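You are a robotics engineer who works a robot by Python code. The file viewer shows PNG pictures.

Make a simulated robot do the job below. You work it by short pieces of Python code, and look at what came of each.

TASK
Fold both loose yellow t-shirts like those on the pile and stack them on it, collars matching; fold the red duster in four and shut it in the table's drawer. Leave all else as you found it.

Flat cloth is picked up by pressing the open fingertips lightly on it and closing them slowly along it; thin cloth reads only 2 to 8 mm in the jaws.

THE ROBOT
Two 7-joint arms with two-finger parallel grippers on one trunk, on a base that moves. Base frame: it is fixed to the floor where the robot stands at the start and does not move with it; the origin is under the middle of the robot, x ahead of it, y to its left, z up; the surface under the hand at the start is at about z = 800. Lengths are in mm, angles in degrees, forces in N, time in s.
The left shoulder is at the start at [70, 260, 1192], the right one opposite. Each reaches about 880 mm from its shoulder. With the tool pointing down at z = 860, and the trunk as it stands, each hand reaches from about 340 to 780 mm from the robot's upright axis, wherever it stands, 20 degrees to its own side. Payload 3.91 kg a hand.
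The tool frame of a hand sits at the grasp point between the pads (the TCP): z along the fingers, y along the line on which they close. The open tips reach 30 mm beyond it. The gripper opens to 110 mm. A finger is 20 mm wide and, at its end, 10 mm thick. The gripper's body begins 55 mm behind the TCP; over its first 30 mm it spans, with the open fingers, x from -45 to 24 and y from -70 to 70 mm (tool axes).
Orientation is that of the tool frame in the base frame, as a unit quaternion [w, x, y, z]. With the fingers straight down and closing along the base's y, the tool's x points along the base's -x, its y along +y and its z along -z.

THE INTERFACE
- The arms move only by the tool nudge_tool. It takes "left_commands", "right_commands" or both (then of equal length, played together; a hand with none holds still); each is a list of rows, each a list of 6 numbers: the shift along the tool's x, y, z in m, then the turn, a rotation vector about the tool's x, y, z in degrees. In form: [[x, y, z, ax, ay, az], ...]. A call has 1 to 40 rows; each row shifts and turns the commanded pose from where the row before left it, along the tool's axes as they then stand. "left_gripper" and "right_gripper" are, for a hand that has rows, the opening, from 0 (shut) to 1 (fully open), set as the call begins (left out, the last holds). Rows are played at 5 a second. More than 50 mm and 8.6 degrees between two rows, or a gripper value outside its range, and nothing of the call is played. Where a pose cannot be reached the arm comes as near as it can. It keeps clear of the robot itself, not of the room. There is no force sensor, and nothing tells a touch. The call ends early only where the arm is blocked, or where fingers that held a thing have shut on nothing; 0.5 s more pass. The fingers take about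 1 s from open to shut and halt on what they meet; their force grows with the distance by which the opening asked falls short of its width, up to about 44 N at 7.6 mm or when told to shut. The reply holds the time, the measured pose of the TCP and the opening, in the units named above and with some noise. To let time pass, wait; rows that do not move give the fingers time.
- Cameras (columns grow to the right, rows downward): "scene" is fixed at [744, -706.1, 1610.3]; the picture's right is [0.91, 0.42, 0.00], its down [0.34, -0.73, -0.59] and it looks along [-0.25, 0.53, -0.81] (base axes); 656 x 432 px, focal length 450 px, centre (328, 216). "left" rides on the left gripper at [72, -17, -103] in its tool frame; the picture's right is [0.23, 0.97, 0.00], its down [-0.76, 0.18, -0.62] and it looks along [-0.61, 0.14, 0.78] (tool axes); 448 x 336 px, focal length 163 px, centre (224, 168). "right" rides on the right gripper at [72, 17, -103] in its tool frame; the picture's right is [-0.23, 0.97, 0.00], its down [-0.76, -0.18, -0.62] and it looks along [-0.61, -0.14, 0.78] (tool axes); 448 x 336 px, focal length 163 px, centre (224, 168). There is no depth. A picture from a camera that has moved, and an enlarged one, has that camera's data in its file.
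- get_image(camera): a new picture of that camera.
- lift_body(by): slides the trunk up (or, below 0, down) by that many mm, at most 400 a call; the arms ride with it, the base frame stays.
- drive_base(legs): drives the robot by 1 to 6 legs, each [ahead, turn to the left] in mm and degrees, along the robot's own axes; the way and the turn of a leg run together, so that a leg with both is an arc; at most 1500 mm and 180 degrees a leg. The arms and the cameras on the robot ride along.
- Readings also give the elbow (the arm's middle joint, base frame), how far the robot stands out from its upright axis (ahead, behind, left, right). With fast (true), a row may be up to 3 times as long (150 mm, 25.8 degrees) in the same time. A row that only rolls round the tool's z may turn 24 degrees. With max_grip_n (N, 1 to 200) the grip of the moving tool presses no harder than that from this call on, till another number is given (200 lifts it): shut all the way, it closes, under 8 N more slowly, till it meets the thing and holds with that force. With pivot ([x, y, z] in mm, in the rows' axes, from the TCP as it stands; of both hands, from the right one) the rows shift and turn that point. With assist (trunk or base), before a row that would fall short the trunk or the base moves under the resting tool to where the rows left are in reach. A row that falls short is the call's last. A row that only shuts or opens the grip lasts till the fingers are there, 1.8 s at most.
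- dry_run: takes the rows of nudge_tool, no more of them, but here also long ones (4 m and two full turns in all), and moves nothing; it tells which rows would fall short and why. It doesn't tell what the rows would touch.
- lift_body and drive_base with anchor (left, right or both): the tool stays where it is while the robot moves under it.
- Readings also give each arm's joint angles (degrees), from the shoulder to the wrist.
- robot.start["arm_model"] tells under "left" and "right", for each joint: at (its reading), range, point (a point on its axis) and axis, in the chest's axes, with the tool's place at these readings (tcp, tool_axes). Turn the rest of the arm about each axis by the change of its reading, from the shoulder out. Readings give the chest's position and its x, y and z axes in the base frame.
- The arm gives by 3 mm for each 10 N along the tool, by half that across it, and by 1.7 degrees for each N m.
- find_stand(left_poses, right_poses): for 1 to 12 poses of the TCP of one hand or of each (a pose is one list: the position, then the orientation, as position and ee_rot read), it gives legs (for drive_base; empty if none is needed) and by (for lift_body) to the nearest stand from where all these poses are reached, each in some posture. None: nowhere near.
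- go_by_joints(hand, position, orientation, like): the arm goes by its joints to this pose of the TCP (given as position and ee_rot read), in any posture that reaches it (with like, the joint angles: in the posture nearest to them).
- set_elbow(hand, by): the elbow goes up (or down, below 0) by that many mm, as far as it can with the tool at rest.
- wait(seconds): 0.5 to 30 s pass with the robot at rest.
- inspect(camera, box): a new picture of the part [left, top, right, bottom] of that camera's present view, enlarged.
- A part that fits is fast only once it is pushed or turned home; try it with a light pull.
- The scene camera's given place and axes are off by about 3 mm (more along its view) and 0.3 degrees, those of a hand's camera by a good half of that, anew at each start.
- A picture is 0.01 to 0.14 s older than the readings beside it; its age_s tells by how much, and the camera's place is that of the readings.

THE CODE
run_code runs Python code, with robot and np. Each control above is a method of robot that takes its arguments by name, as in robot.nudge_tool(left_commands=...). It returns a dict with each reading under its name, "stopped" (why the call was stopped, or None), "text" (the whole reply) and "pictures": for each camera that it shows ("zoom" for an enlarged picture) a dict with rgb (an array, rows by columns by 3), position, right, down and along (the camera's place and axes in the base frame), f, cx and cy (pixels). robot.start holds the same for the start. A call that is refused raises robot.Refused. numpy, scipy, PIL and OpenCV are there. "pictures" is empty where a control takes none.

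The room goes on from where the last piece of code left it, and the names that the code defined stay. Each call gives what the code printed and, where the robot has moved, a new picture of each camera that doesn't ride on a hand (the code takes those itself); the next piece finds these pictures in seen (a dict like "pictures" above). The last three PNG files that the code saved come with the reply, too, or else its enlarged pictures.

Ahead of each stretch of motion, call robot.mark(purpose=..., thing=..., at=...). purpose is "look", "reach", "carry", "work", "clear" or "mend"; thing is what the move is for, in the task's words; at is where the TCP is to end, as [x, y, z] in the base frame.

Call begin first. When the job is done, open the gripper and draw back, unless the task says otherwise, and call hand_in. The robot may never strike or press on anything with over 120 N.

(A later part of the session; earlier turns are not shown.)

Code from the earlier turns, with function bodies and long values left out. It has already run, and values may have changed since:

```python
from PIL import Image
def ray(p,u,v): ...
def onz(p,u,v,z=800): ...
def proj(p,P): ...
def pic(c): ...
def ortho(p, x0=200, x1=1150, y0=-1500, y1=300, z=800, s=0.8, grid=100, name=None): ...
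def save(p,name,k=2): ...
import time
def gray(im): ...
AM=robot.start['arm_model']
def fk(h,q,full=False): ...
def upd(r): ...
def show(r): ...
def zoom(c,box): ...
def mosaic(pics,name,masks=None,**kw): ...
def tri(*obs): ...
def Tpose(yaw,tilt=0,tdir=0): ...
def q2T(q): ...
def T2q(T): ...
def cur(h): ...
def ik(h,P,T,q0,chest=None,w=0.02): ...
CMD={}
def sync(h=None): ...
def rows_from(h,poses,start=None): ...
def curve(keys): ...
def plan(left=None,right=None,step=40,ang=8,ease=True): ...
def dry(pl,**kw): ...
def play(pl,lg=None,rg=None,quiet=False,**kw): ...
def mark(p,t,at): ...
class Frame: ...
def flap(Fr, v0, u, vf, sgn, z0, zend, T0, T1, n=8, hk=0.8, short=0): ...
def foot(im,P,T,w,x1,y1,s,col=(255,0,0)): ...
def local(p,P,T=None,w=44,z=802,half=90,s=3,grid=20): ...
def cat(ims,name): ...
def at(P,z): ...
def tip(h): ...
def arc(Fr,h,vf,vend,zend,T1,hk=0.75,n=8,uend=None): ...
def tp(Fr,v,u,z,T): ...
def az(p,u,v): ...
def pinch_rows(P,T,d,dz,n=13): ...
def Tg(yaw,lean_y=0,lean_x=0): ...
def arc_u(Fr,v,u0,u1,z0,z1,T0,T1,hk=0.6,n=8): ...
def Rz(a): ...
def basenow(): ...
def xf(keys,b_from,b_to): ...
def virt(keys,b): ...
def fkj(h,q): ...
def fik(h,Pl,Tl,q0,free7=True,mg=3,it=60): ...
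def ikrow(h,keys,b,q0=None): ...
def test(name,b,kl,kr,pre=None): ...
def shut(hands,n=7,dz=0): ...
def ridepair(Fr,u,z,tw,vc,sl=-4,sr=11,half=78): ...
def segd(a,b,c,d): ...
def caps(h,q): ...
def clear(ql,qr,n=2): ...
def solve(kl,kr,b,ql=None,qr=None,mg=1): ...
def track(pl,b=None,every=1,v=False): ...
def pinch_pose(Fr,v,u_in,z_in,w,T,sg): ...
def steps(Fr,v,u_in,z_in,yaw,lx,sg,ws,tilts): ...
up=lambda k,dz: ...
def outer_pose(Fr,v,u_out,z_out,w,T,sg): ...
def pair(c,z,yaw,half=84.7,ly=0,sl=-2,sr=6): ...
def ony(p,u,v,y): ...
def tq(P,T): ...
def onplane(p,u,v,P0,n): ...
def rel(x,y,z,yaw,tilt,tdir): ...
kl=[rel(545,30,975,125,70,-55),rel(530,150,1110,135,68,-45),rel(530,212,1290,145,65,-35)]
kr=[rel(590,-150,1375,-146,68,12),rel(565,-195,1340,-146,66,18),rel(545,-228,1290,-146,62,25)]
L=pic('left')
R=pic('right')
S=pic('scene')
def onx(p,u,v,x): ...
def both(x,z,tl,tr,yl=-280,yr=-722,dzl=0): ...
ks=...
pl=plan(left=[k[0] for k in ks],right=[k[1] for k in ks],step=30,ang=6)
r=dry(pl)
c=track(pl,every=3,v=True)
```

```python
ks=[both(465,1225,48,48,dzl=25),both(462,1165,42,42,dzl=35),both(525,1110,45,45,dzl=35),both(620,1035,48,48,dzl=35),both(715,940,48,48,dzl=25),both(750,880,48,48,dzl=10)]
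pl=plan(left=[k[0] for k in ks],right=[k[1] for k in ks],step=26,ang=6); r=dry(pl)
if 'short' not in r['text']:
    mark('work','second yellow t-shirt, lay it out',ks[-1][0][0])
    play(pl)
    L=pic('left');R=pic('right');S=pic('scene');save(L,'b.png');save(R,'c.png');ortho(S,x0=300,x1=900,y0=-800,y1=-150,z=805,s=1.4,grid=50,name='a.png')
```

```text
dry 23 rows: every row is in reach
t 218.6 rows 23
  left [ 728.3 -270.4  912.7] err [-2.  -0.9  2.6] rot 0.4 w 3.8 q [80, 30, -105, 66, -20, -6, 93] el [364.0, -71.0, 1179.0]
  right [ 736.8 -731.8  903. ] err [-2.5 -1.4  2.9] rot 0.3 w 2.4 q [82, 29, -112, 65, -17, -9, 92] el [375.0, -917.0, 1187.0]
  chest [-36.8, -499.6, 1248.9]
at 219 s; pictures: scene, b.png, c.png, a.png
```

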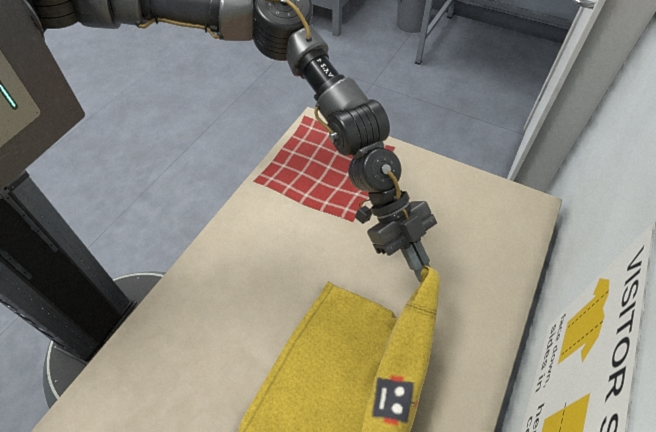

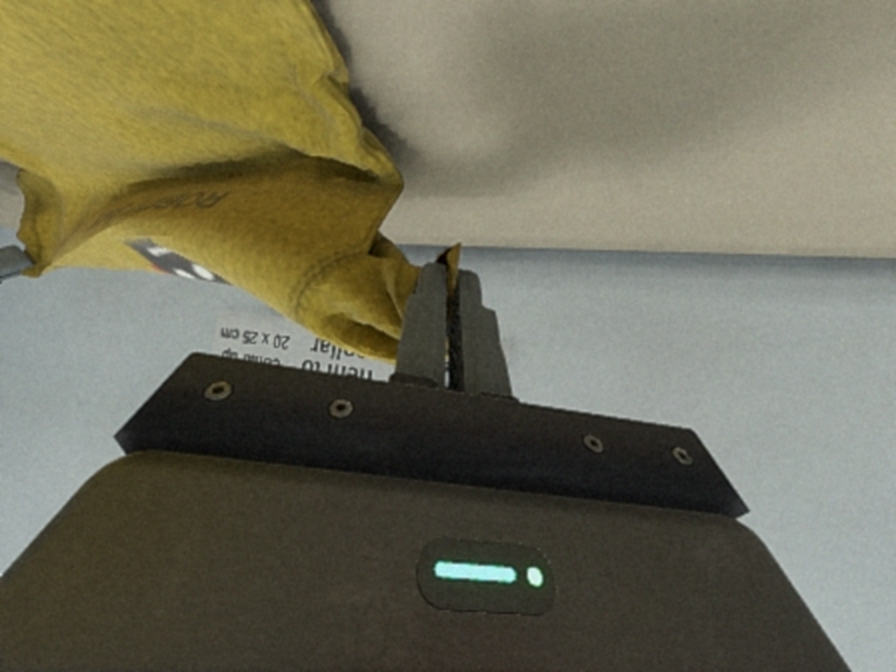

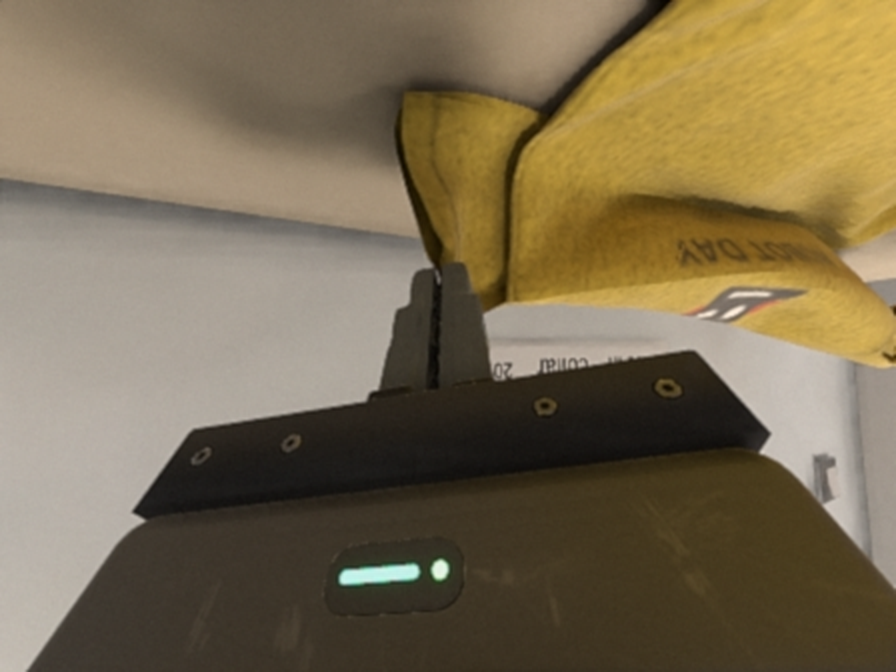

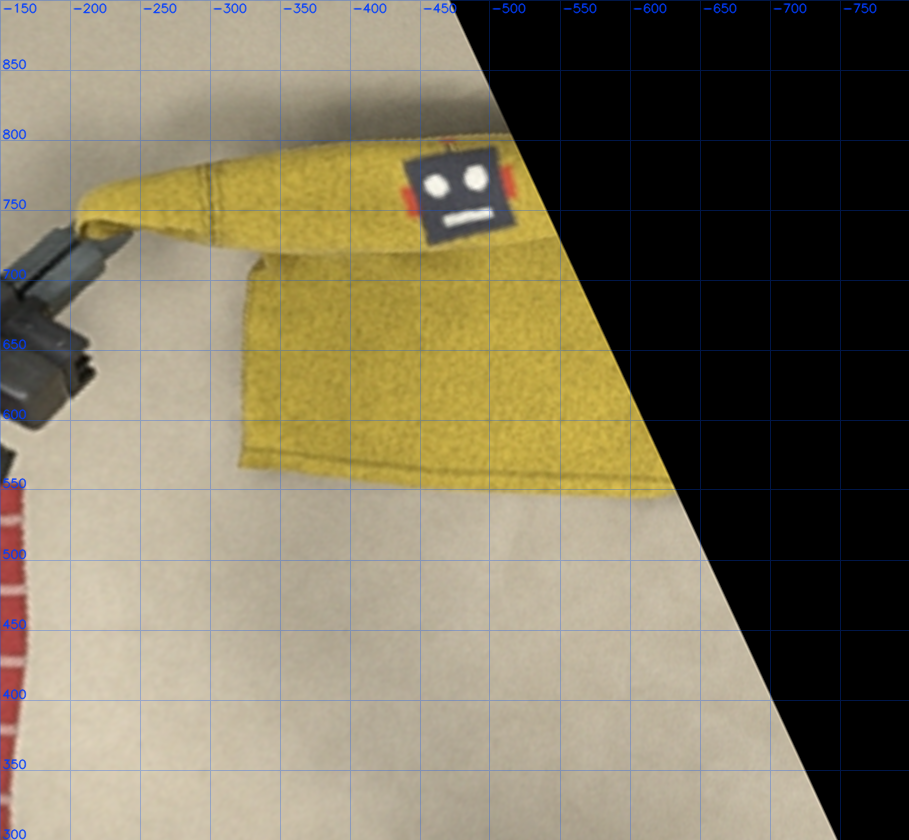

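```python
import inspect as _i
ps=pic('scene'); pl_=pic('left'); pr_=pic('right')
save(ps,'s.png',2); save(pl_,'l.png',2); save(pr_,'r.png',2)
```

```text
at 219 s; pictures: s.png, l.png, r.png
```

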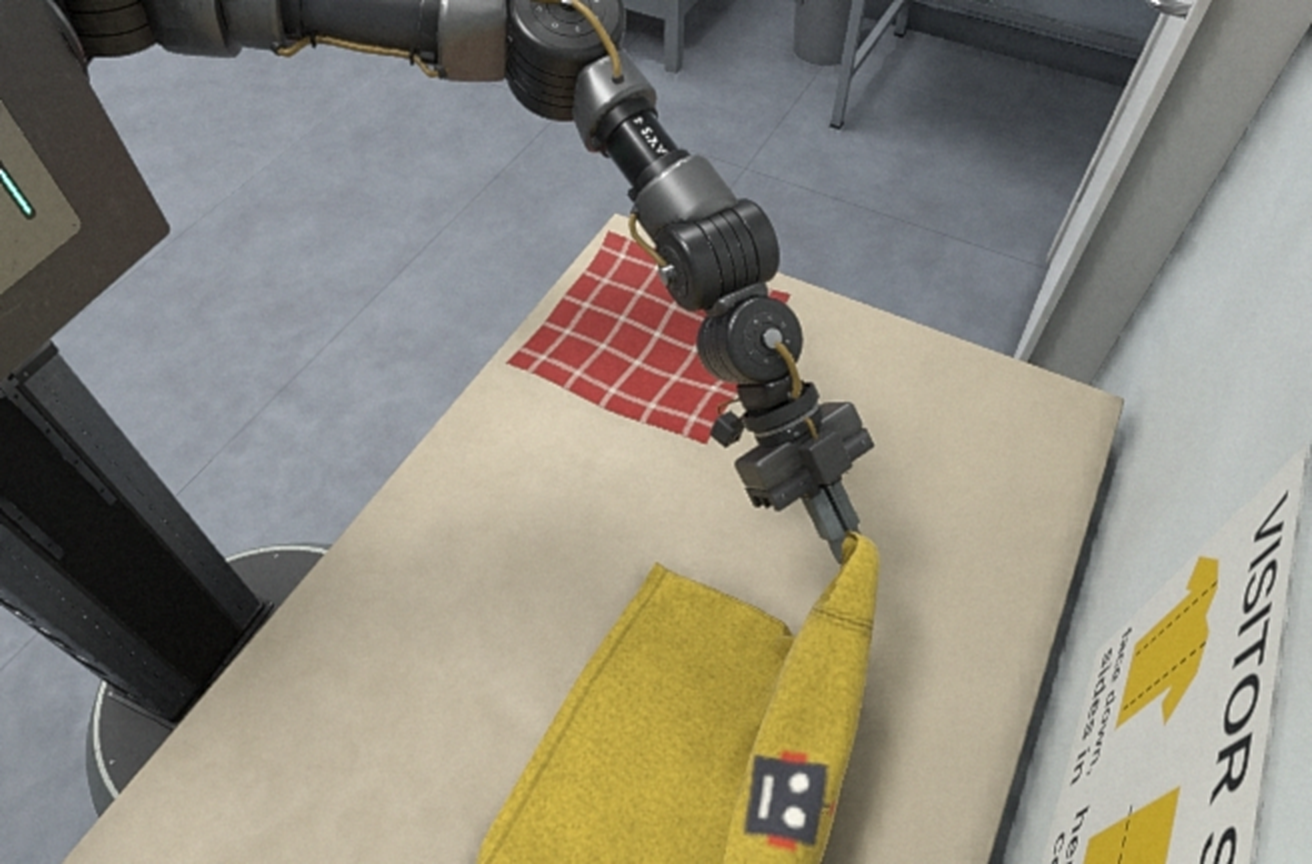

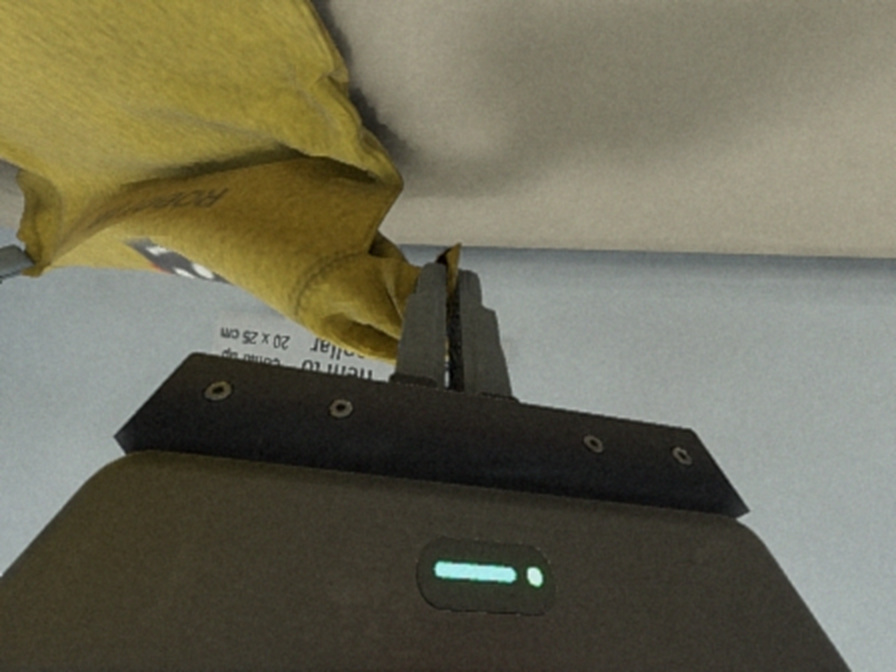

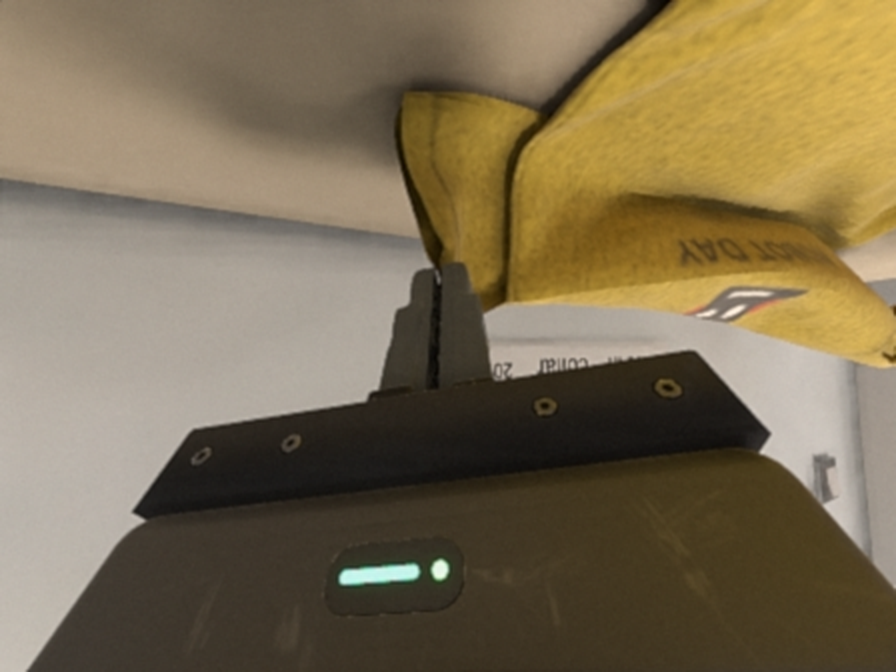

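```python
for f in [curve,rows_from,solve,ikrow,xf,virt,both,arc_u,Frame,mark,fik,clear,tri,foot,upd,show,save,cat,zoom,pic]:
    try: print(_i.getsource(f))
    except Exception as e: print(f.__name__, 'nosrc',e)
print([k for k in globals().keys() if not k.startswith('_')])
mosaic([ps,pl_,pr_],'m.png',x0=400,x1=950,y0=-850,y1=-200,z=802,s=0.8,grid=50)
```

```text
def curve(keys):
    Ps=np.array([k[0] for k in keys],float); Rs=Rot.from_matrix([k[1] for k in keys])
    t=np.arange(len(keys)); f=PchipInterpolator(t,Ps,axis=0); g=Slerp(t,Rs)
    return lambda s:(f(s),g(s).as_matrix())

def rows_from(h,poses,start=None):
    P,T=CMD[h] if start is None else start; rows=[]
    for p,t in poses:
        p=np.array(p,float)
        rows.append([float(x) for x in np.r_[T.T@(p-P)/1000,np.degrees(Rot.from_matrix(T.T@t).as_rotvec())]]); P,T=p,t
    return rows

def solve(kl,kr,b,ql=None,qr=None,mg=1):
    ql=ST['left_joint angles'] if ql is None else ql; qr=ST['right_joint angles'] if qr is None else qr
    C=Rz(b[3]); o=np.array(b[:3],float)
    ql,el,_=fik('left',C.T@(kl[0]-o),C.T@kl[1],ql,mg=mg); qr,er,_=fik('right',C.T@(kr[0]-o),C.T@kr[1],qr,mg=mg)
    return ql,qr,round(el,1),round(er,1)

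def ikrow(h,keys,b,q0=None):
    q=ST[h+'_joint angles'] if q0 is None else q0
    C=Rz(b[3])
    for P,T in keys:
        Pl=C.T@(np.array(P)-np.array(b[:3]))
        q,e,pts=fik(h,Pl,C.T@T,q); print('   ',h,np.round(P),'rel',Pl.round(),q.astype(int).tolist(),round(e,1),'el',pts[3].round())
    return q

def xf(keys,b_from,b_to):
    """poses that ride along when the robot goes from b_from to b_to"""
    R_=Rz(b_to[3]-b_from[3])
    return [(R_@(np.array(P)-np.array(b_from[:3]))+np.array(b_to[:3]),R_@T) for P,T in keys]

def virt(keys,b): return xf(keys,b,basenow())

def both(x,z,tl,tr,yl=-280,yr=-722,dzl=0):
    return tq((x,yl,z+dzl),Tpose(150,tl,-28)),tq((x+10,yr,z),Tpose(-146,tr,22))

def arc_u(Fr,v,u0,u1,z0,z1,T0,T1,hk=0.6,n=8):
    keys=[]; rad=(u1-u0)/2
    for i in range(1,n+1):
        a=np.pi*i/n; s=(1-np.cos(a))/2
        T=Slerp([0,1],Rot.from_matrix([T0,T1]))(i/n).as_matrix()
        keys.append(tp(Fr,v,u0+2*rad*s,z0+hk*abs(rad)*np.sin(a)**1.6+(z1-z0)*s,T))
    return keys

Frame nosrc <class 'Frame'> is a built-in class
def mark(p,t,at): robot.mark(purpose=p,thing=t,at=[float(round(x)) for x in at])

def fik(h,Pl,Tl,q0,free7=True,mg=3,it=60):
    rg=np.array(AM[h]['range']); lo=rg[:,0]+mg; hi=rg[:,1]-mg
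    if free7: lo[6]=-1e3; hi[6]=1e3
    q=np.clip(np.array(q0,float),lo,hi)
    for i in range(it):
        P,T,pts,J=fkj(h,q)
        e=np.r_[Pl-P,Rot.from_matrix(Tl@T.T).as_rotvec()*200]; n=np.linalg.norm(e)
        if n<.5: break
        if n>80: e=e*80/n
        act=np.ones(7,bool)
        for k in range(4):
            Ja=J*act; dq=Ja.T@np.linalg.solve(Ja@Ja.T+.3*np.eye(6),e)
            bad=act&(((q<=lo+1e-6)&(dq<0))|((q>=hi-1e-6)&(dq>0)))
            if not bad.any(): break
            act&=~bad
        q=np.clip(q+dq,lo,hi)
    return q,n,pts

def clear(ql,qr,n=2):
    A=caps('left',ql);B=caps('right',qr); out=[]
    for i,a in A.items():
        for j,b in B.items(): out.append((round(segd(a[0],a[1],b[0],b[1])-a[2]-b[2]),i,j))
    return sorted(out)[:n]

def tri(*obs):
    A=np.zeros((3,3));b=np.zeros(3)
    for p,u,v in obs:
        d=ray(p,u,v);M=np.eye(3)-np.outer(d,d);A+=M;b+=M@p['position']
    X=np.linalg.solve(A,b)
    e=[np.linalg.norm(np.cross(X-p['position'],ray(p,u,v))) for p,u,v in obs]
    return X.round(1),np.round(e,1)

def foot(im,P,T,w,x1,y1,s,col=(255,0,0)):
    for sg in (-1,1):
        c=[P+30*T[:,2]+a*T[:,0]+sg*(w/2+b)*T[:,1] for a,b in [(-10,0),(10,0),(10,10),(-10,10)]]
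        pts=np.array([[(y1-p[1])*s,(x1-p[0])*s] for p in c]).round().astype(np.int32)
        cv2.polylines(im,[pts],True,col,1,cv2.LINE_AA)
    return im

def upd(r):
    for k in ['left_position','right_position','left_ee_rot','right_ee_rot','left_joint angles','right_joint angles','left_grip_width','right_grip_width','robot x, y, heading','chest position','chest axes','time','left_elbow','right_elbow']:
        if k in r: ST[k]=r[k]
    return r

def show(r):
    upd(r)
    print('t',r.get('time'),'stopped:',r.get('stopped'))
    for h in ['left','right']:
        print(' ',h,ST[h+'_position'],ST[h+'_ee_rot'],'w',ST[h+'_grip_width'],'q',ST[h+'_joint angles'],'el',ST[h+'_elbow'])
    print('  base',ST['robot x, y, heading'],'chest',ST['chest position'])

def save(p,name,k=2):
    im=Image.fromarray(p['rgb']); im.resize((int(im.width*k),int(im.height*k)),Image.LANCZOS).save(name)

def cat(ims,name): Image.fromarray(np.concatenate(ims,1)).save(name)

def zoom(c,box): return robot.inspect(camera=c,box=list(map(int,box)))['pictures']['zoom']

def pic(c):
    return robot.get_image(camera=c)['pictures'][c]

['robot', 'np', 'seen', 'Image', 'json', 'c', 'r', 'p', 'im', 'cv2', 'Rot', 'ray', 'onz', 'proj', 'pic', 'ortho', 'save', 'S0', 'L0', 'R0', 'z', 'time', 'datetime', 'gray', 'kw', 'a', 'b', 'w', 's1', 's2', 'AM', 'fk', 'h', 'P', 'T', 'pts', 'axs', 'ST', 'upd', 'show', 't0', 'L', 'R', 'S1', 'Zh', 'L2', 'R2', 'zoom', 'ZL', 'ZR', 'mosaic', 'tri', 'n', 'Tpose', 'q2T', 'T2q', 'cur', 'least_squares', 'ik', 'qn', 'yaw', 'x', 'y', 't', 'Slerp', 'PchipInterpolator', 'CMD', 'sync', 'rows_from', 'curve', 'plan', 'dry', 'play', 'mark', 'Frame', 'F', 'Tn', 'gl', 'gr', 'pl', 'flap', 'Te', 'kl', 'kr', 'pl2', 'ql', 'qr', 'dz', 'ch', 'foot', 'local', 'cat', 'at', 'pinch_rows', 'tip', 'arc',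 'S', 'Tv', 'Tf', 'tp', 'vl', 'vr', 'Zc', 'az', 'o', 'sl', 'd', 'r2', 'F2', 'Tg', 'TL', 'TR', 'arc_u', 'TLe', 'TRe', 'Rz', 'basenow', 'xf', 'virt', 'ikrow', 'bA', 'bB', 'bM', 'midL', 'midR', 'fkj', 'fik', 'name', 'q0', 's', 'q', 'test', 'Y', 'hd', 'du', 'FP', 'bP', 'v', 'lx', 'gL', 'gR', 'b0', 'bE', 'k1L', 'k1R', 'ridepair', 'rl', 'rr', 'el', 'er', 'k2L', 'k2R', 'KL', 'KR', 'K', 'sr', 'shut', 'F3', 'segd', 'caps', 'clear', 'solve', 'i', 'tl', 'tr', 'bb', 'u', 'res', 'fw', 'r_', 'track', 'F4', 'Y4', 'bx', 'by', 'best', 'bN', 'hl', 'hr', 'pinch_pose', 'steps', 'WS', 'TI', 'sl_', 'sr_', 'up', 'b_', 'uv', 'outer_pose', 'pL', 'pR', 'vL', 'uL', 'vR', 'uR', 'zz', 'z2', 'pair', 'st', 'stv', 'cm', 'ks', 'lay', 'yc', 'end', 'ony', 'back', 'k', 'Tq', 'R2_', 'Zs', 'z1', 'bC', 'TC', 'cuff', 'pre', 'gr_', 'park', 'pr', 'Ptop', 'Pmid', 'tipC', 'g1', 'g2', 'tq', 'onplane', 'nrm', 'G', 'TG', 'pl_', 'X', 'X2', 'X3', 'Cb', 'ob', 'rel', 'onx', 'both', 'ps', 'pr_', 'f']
at 219 s; pictures: m.png
```

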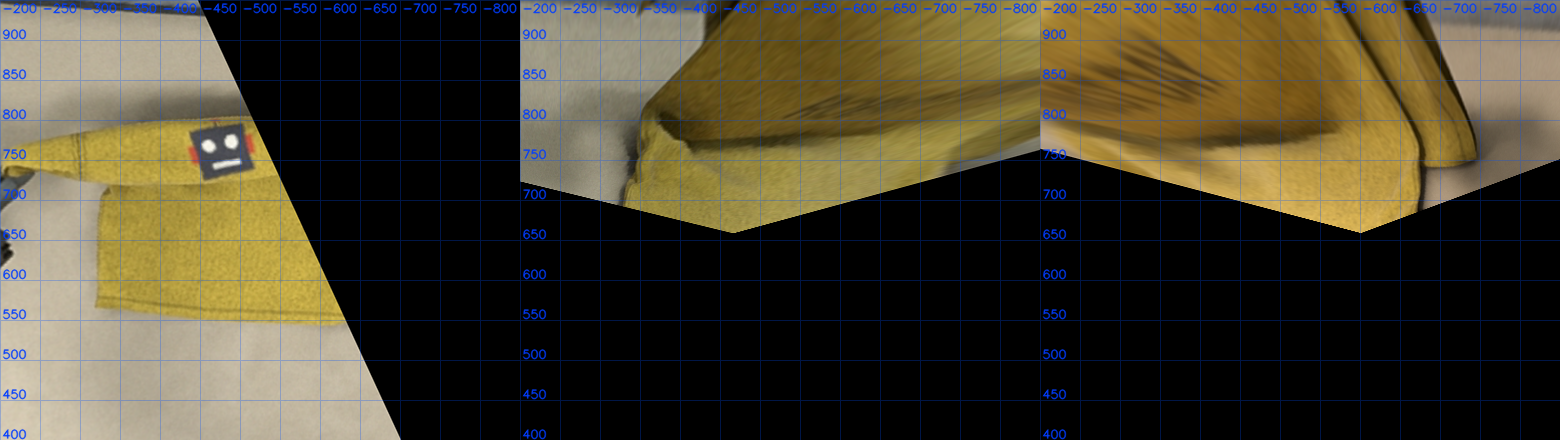

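```python
sync()
print(tip('left'),tip('right'))
kl=[tq((765,-290,838),Tpose(148,48,-25))]; kr=[tq((772,-715,835),Tpose(-144,48,20))]
pl=plan(left=kl,right=kr); r=dry(pl)
kl2=[tq((745,-280,868),Tpose(140,40,-25)),tq((660,-305,900),Tpose(115,20,-15)),tq((575,-336,880),Tg(88,0,0))]
kr2=[tq((752,-725,868),Tpose(-137,40,20)),tq((655,-695,900),Tpose(-113,20,12)),tq((555,-665,880),Tg(-91,0,0))]
sv=dict(CMD); CMD['left']=kl[0]; CMD['right']=kr[0]
pl2=plan(left=kl2,right=kr2); CMD.update(sv)
full={h:pl[h]+pl2[h] for h in pl}
r=dry(full); track(full)
```

```text
[ 748.07238798 -280.67617618  892.61386357] [ 757.41636922 -723.32455343  882.92184955]
dry 2 rows: every row is in reach
dry 13 rows: every row is in reach
clearance [338, 326, 339, 343, 337, 322, 302, 284, 274, 266, 256, 226, 209]
at 219 s; pictures: scene
```

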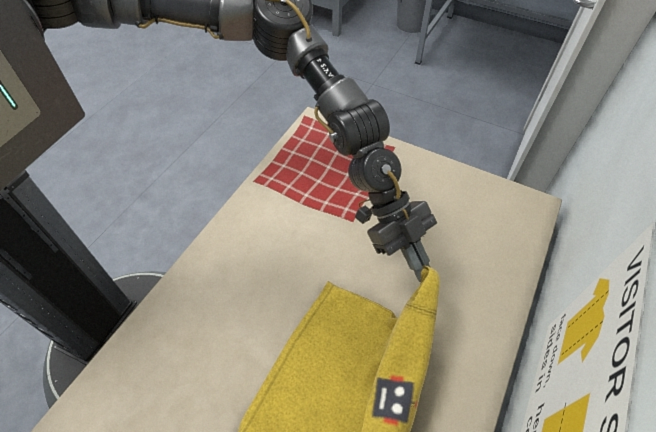

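```python
mark('carry','second yellow t-shirt',kl[0][0])
pl=plan(left=kl,right=kr,step=25); play(pl,quiet=True)
mark('reach','hem of the second yellow t-shirt',kl2[-1][0])
play({h:[CMD[h]] for h in CMD},lg=46,rg=46,max_grip_n=200,quiet=True)
pl2=plan(left=kl2,right=kr2); play(pl2)
ps=pic('scene'); pl_=pic('left'); pr_=pic('right')
mosaic([ps,pl_,pr_],'m.png',x0=400,x1=950,y0=-850,y1=-200,z=802,s=0.8,grid=50)
cat([local(pl_,CMD['left'][0],CMD['left'][1],46),local(ps,CMD['left'][0],CMD['left'][1],46),local(pr_,CMD['right'][0],CMD['right'][1],46)],'loc.png')
cat([pl_['rgb'],pr_['rgb']],'raw.png')
```

```text
t 224.6 rows 11
  left [ 574.5 -335.4  910.7] err [-0.5  0.6  0.7] rot 0.2 w 46.2 q [98, 10, -126, 72, -58, 17, 62] el [407.0, -195.0, 1280.0]
  right [ 555.2 -664.4  907.8] err [ 0.2  0.6 -2.2] rot 0.4 w 45.9 q [98, 13, -125, 79, -59, 13, 69] el [409.0, -818.0, 1284.0]
  chest [-36.6, -499.3, 1248.4]
at 225 s; pictures: scene, m.png, loc.png, raw.png
```

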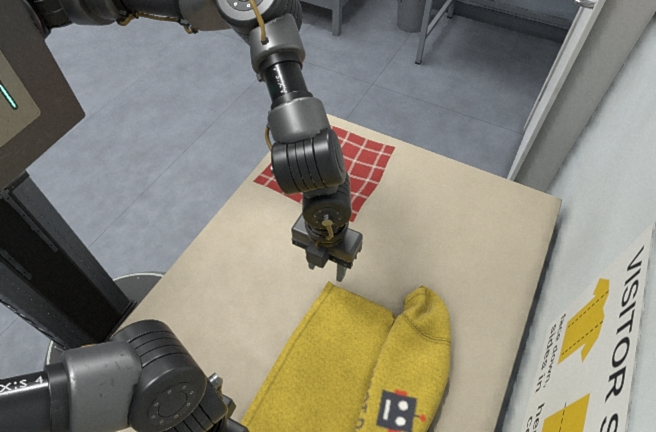

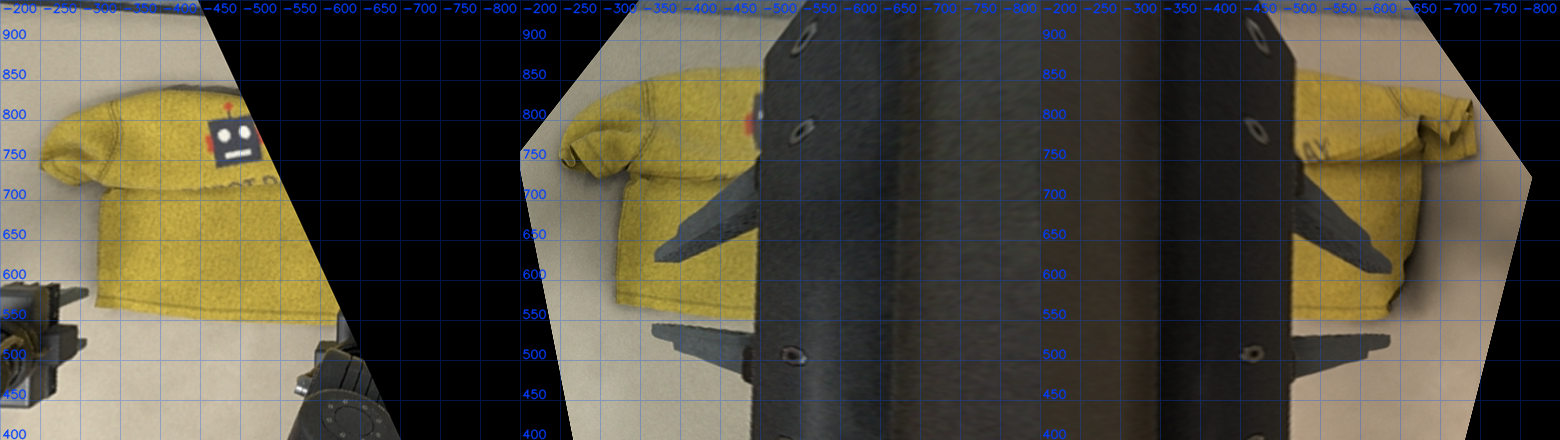

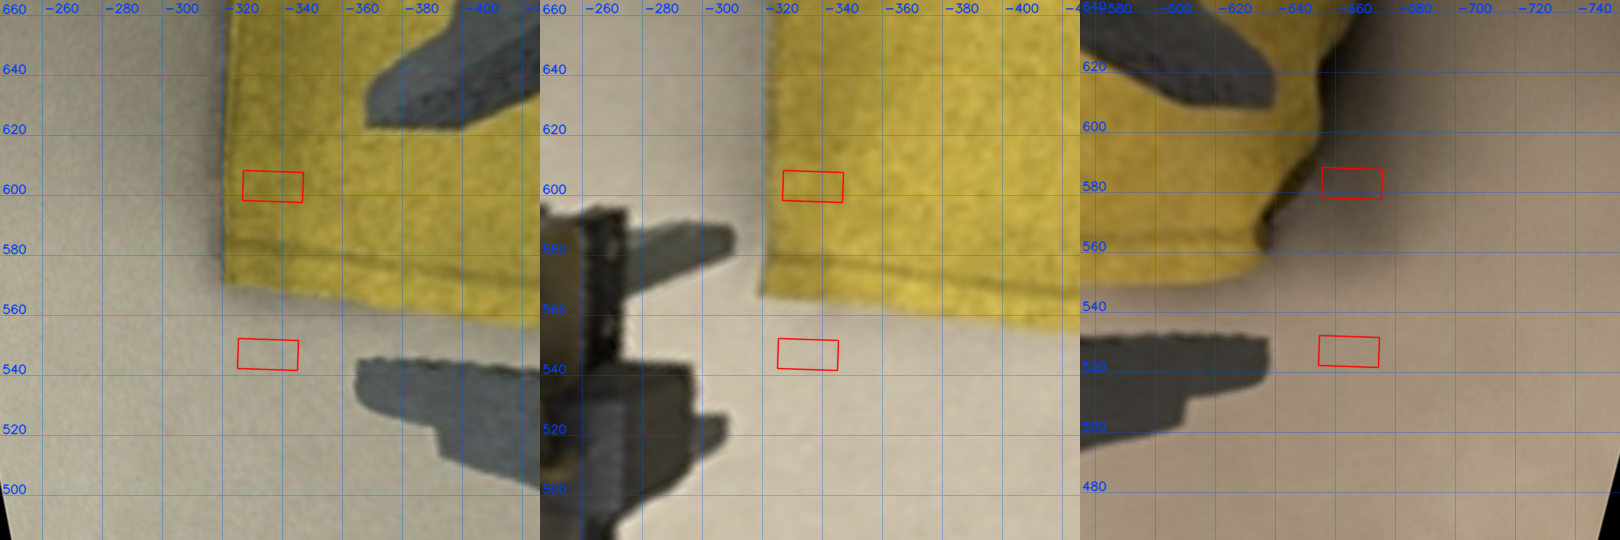

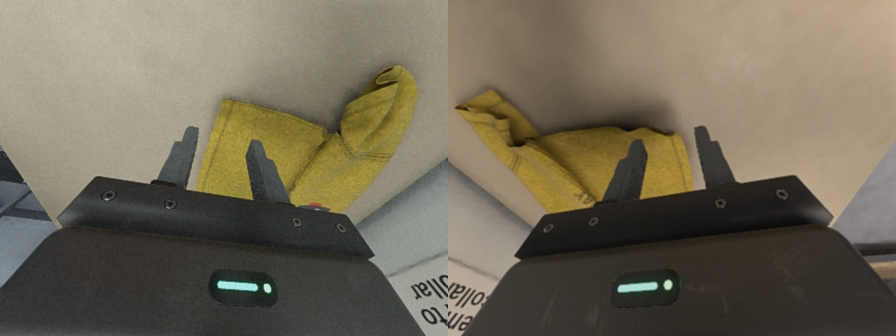

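```python
z1=zoom('right',[130,95,290,215]); save(z1,'z1.png',2)
im=ortho(z1,x0=510,x1=720,y0=-720,y1=-540,z=802,s=4,grid=20,name='z2.png')
```

```text
at 225 s; pictures: z1.png, z2.png
```

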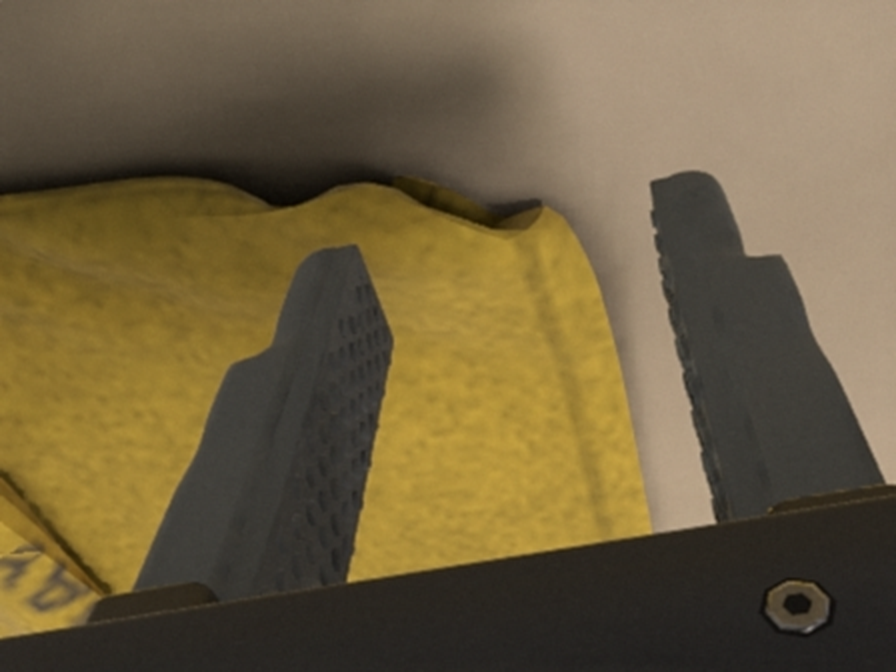

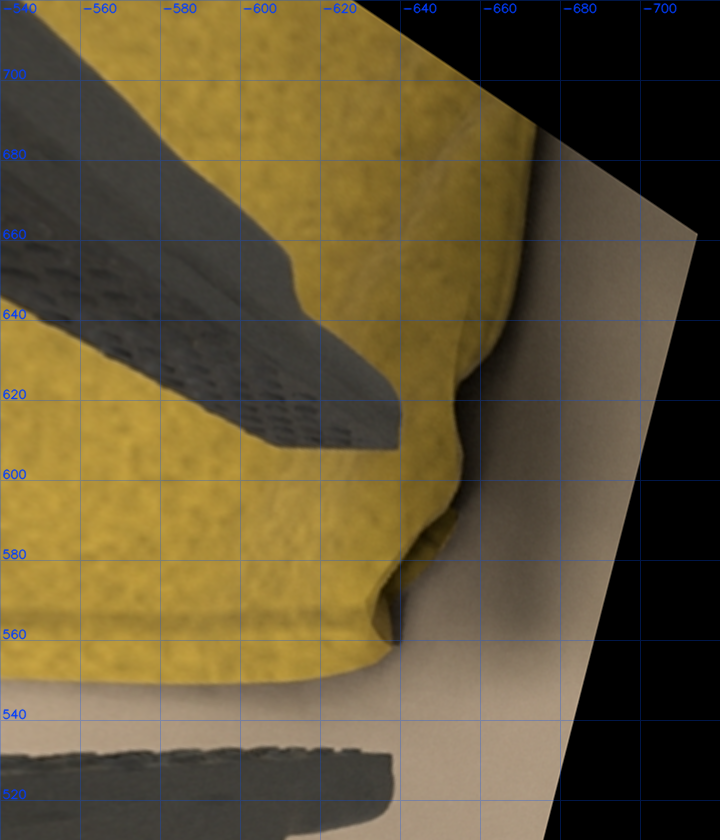

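```python
W0=Frame((0,0),0); print(W0(1,2,3))
TL=Tg(84,4,0); TR=Tg(-88,-5,0)
gL=outer_pose(W0,-337,564.5,798,46,TL,1); gR=outer_pose(W0,-627,545,798,46,TR,-1)
print(gL[0],gR[0])
cat([local(pl_,gL[0],gL[1],46),local(pr_,gR[0],gR[1],46)],'loc.png')
# check of the lift that follows
def hem(xc,z,tilt,half=146,yc=-482,spl=0,yl=90,yr=-90,tdir=0):
    return tq((xc,yc+half,z),Tpose(yl,tilt,tdir-spl)),tq((xc,yc-half,z),Tpose(yr,tilt,tdir+spl))
K=[hem(570,860,0),hem(560,960,15),hem(530,1080,35),hem(490,1180,50)]
b=basenow()
ikrow('left',[gL]+[k[0] for k in K],b); ikrow('right',[gR]+[k[1] for k in K],b)
print(AM['left']['range'],AM['right']['range'])
```

```text
[ 1. -2.  3.]
[-316.26294654 -566.67955215  830.22888514] [-606.7145591  -544.29161679  830.76198045]
    left [-316. -567.  830.] rel [-280.  -65. -418.] [-17, -17, -142, 89, 0, -112, 43] 18.3 el [ -59.  129. -332.]
    left [ 570. -336.  890.] rel [ 608.  159. -358.] [36, -6, -8, 78, 0, -112, -79] 18.1 el [ 318.  213. -284.]
    left [ 552. -336.  989.] rel [ 590.  159. -259.] [32, -4, -12, 103, 0, -112, -77] 38.5 el [ 297.  227. -302.]
    left [ 513. -336. 1105.] rel [ 551.  159. -144.] [32, 0, -17, 126, 0, -112, -72] 48.1 el [ 299.  254. -303.]
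    left [ 467. -336. 1199.] rel [505. 159. -49.] [32, -20, 2, 141, -31, -112, -72] 58.9 el [ 290.  132. -282.]
    right [-607. -544.  831.] rel [-570.  -41. -418.] [-53, -20, -144, 33, -36, -90, 89] 90.3 el [-225. -113. -189.]
    right [ 570. -628.  890.] rel [ 606. -133. -358.] [36, -8, -10, 77, 0, -112, -76] 16.5 el [ 318. -201. -281.]
    right [ 552. -628.  989.] rel [ 588. -133. -259.] [32, -5, -15, 102, 0, -112, -73] 37.9 el [ 299. -218. -300.]
    right [ 513. -628. 1105.] rel [ 548. -133. -144.] [33, 0, -22, 124, 0, -112, -67] 49.1 el [ 305. -253. -298.]
    right [ 467. -628. 1199.] rel [ 503. -133.  -49.] [32, -20, -1, 140, -34, -112, -66] 61.4 el [ 286. -130. -283.]
[[-66.0, 170.0], [-23.0, 147.0], [-147.0, 147.0], [2.0, 144.0], [-84.0, 84.0], [-115.0, 115.0], [-172.0, 172.0]] [[-66.0, 170.0], [-23.0, 147.0], [-147.0, 147.0], [2.0, 144.0], [-84.0, 84.0], [-115.0, 115.0], [-172.0, 172.0]]
at 225 s; pictures: loc.png
```

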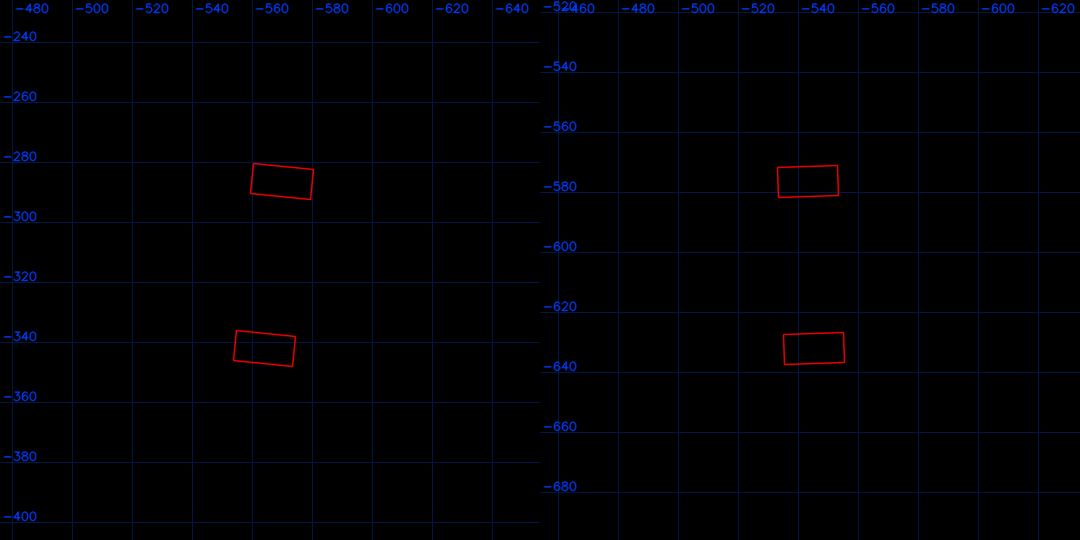

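```python
W0=Frame((0,0),90); print(W0(1,2,3))
gL=outer_pose(W0,-337,564.5,798,46,TL,1); gR=outer_pose(W0,-627,545,798,46,TR,-1)
print(gL[0],gR[0])
cat([local(pl_,gL[0],gL[1],46),local(pr_,gR[0],gR[1],46)],'loc.png')
K=[hem(570,860,0),hem(560,960,15),hem(540,1080,35),hem(520,1180,50)]
b=basenow()
ikrow('left',[gL]+[k[0] for k in K],b); ikrow('right',[gR]+[k[1] for k in K],b)
```

```text
[2. 1. 3.]
[ 585.23705346 -339.17955215  830.22888514] [ 565.2854409  -626.29161679  830.76198045]
    left [ 585. -339.  830.] rel [ 623.  155. -418.] [88, 7, -129, 64, -50, 11, 56] 0.1 el [448. 285. -26.]
    left [ 570. -336.  890.] rel [ 608.  159. -358.] [95, 9, -125, 71, -58, 15, 63] 0.2 el [447. 300.  16.]
    left [ 552. -336.  989.] rel [ 590.  159. -259.] [106, 18, -119, 97, -60, -1, 77] 0.1 el [427. 352.  92.]
    left [ 523. -336. 1105.] rel [ 561.  159. -144.] [120, 21, -116, 119, -66, -16, 95] 0.2 el [388. 371. 174.]
    left [ 497. -336. 1199.] rel [535. 159. -49.] [133, 19, -113, 131, -73, -22, 109] 0.1 el [345. 362. 241.]
    right [ 565. -626.  831.] rel [ 601. -132. -418.] [89, 7, -127, 71, -51, 5, 66] 0.1 el [ 448. -282.  -23.]
    right [ 570. -628.  890.] rel [ 606. -133. -358.] [95, 6, -125, 70, -58, 16, 66] 0.1 el [ 449. -280.   16.]
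    right [ 552. -628.  989.] rel [ 588. -133. -259.] [106, 14, -119, 95, -60, -1, 81] 0.1 el [ 431. -328.   94.]
    right [ 523. -628. 1105.] rel [ 558. -133. -144.] [120, 16, -115, 118, -67, -15, 99] 0.2 el [ 395. -341.  179.]
    right [ 497. -628. 1199.] rel [ 533. -133.  -49.] [133, 14, -113, 130, -75, -20, 114] 0.1 el [ 350. -328.  247.]
at 225 s; pictures: loc.png
```

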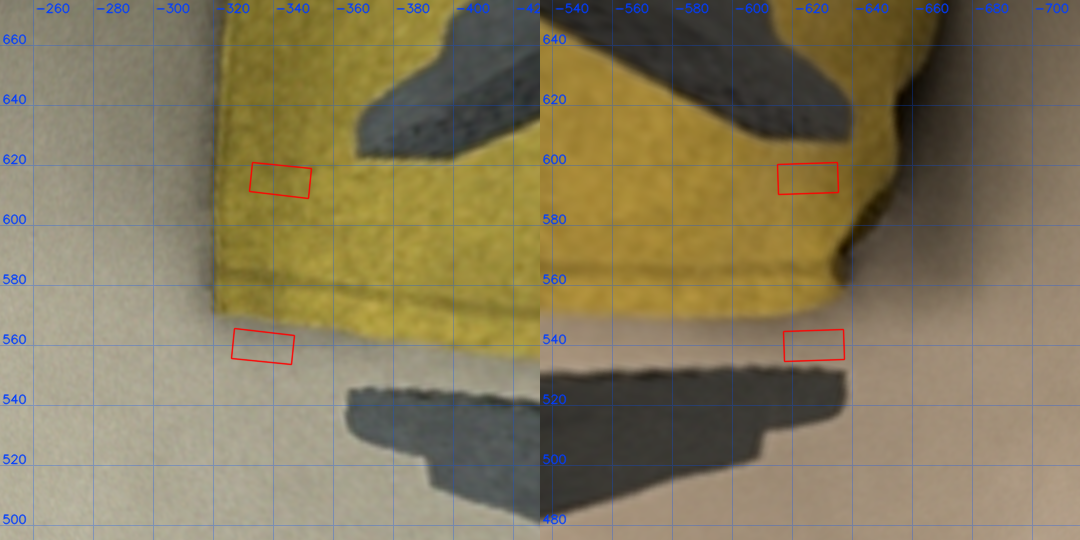

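```python
gR=outer_pose(W0,-629,545,798,46,TR,-1)
mark('reach','hem of the second yellow t-shirt',gL[0])
pl=plan(left=[up(gL,22),gL],right=[up(gR,22),gR],step=22); play(pl)
mark('work','hem of the second yellow t-shirt',gL[0])
shut(['left','right'],7)
pl_=pic('left'); pr_=pic('right')
cat([zoom('left',[130,70,320,212])['rgb'],zoom('right',[130,70,320,212])['rgb']],'raw.png')
```

```text
t 226.2 rows 6
  left [ 584.2 -339.   832.6] err [-1.   0.2  2.4] rot 0.5 w 45.9 q [88, 8, -126, 64, -53, 9, 54] el [408.0, -205.0, 1216.0]
  right [ 565.6 -627.7  832.9] err [0.3 0.6 2.1] rot 0.4 w 45.9 q [89, 7, -127, 71, -53, 6, 66] el [414.0, -779.0, 1224.0]
  chest [-38.8, -499.3, 1248.5]
t 230.2 rows 1
  left [ 584.1 -339.2  832.2] err [-1.1 -0.   2. ] rot 0.5 w 4.1 q [88, 9, -125, 64, -54, 10, 54] el [408.0, -204.0, 1216.0]
  right [ 566.7 -627.3  831.9] err [1.4 1.  1.1] rot 0.7 w 6.2 q [89, 7, -127, 71, -52, 5, 66] el [414.0, -779.0, 1224.0]
  chest [-37.7, -499.4, 1248.2]
at 230 s; pictures: scene, raw.png
```

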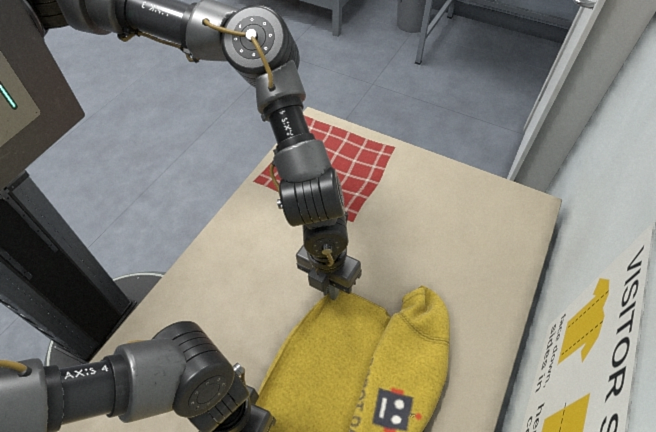

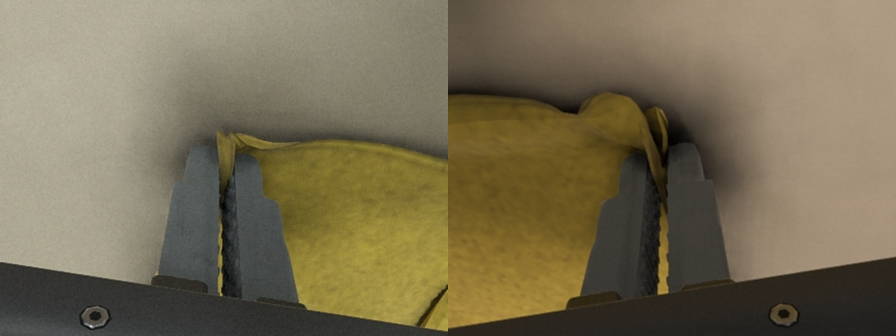

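```python
def hem(xc,z,tilt,half=146,yc=-484,spl=0,yl=90,yr=-90,tdir=0):
    return tq((xc,yc+half,z),Tpose(yl,tilt,tdir-spl)),tq((xc,yc-half,z),Tpose(yr,tilt,tdir+spl))
K=[hem(580,860,0,half=145),hem(570,960,12),hem(540,1080,30),hem(490,1170,42)]
pl=plan(left=[k[0] for k in K],right=[k[1] for k in K],step=36)
r=dry(pl); track(pl,every=2)
if 'short' not in r['text']:
    mark('work','second yellow t-shirt (turn it face down)',K[-1][0][0])
    play(pl,lg=0,rg=0,max_grip_n=22)
    cat([pic('left')['rgb'],pic('right')['rgb']],'raw.png')
```

```text
dry 12 rows: every row is in reach
clearance [175, 174, 186, 189, 186, 179]
t 233.8 rows 12
  left [ 468.  -336.5 1192.9] err [-1.9  1.5  0.6] rot 0.1 w 3.8 q [137, 20, -115, 133, -69, -12, 110] el [288.0, -133.0, 1507.0]
  right [ 467.9 -627.1 1190.9] err [-2.   2.9 -1.4] rot 0.3 w 3.2 q [137, 15, -114, 132, -70, -12, 115] el [300.0, -825.0, 1512.0]
  chest [-36.6, -499.4, 1248.0]
at 235 s; pictures: scene, raw.png
```

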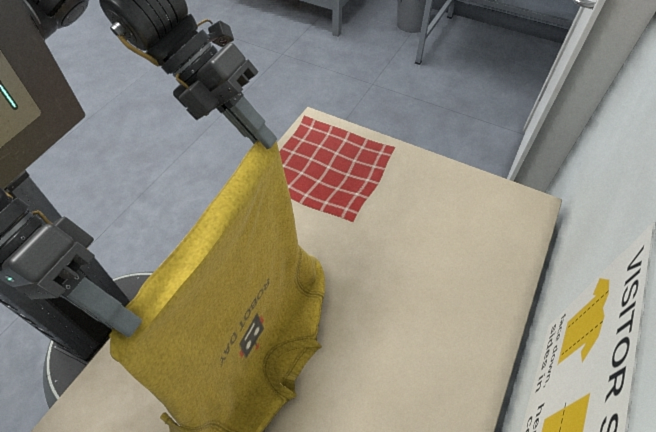

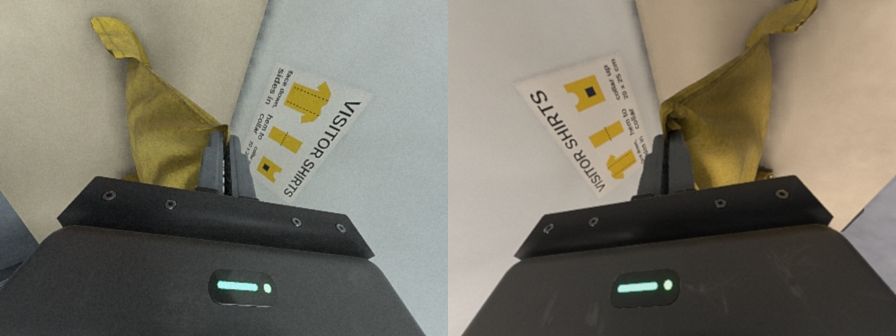

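```python
z1=zoom('right',[150,70,310,190]); z2=zoom('scene',[60,260,260,430])
Image.fromarray(z1['rgb']).resize((896,672)).save('z1.png'); save(z2,'z2.png',1.3)
K=[hem(490,1235,55),hem(480,1290,68)]
pl=plan(left=[k[0] for k in K],right=[k[1] for k in K],step=36)
r=dry(pl); track(pl,v=True)
print(robot.start['text'][:1500])
```

```text
dry 5 rows: every row is in reach
0 0.5 0.3 (175, 'fore', 'fore') [139, 20, -115, 134, -70, -14, 111] [139, 15, -114, 133, -71, -12, 115]
1 0.1 0.1 (169, 'fore', 'fore') [142, 19, -114, 136, -72, -17, 115] [142, 14, -113, 135, -73, -15, 119]
2 0.2 0.2 (162, 'fore', 'fore') [146, 17, -114, 139, -74, -20, 119] [146, 12, -113, 137, -75, -18, 123]
3 0.3 0.3 (153, 'fore', 'fore') [149, 15, -114, 142, -77, -24, 125] [150, 10, -113, 140, -78, -21, 129]
4 0.5 0.2 (146, 'fore', 'fore') [159, 9, -126, 143, -65, -28, 127] [151, 9, -114, 142, -80, -23, 133]
clearance [175, 169, 162, 153, 146]
time: 0.0
left_position: [316.7, 10.1, 1070.8]
left_ee_rot: [0.0, 0.0, 1.0, 0.0]
left_grip_width: 109.9
left_joint angles: [119.0, 0.8, -86.6, 128.3, -73.7, 24.6, -138.0]
left_elbow: [400.0, 235.0, 1378.0]
right_position: [439.0, -395.7, 1011.8]
right_ee_rot: [0.0, 0.0, 1.0, 0.0]
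right_grip_width: 109.9
right_joint angles: [129.5, 54.4, -129.6, 119.8, -74.1, 16.0, 149.9]
right_elbow: [268.0, -554.0, 1329.0]
trunk travel left (down, up): [-702.0, 238.0]
robot x, y, heading: [1.1, 0.7, 0.3]
stands out: [490.0, 280.0, 320.0, 640.0]
chest position: [0.2, -0.2, 1192.0]
chest axes: [[1.0, 0.0, -0.0002], [0.0, 1.0, 0.0002], [0.0002, -0.0002, 1.0]]
at 235 s; pictures: scene, z1.png, z2.png
```

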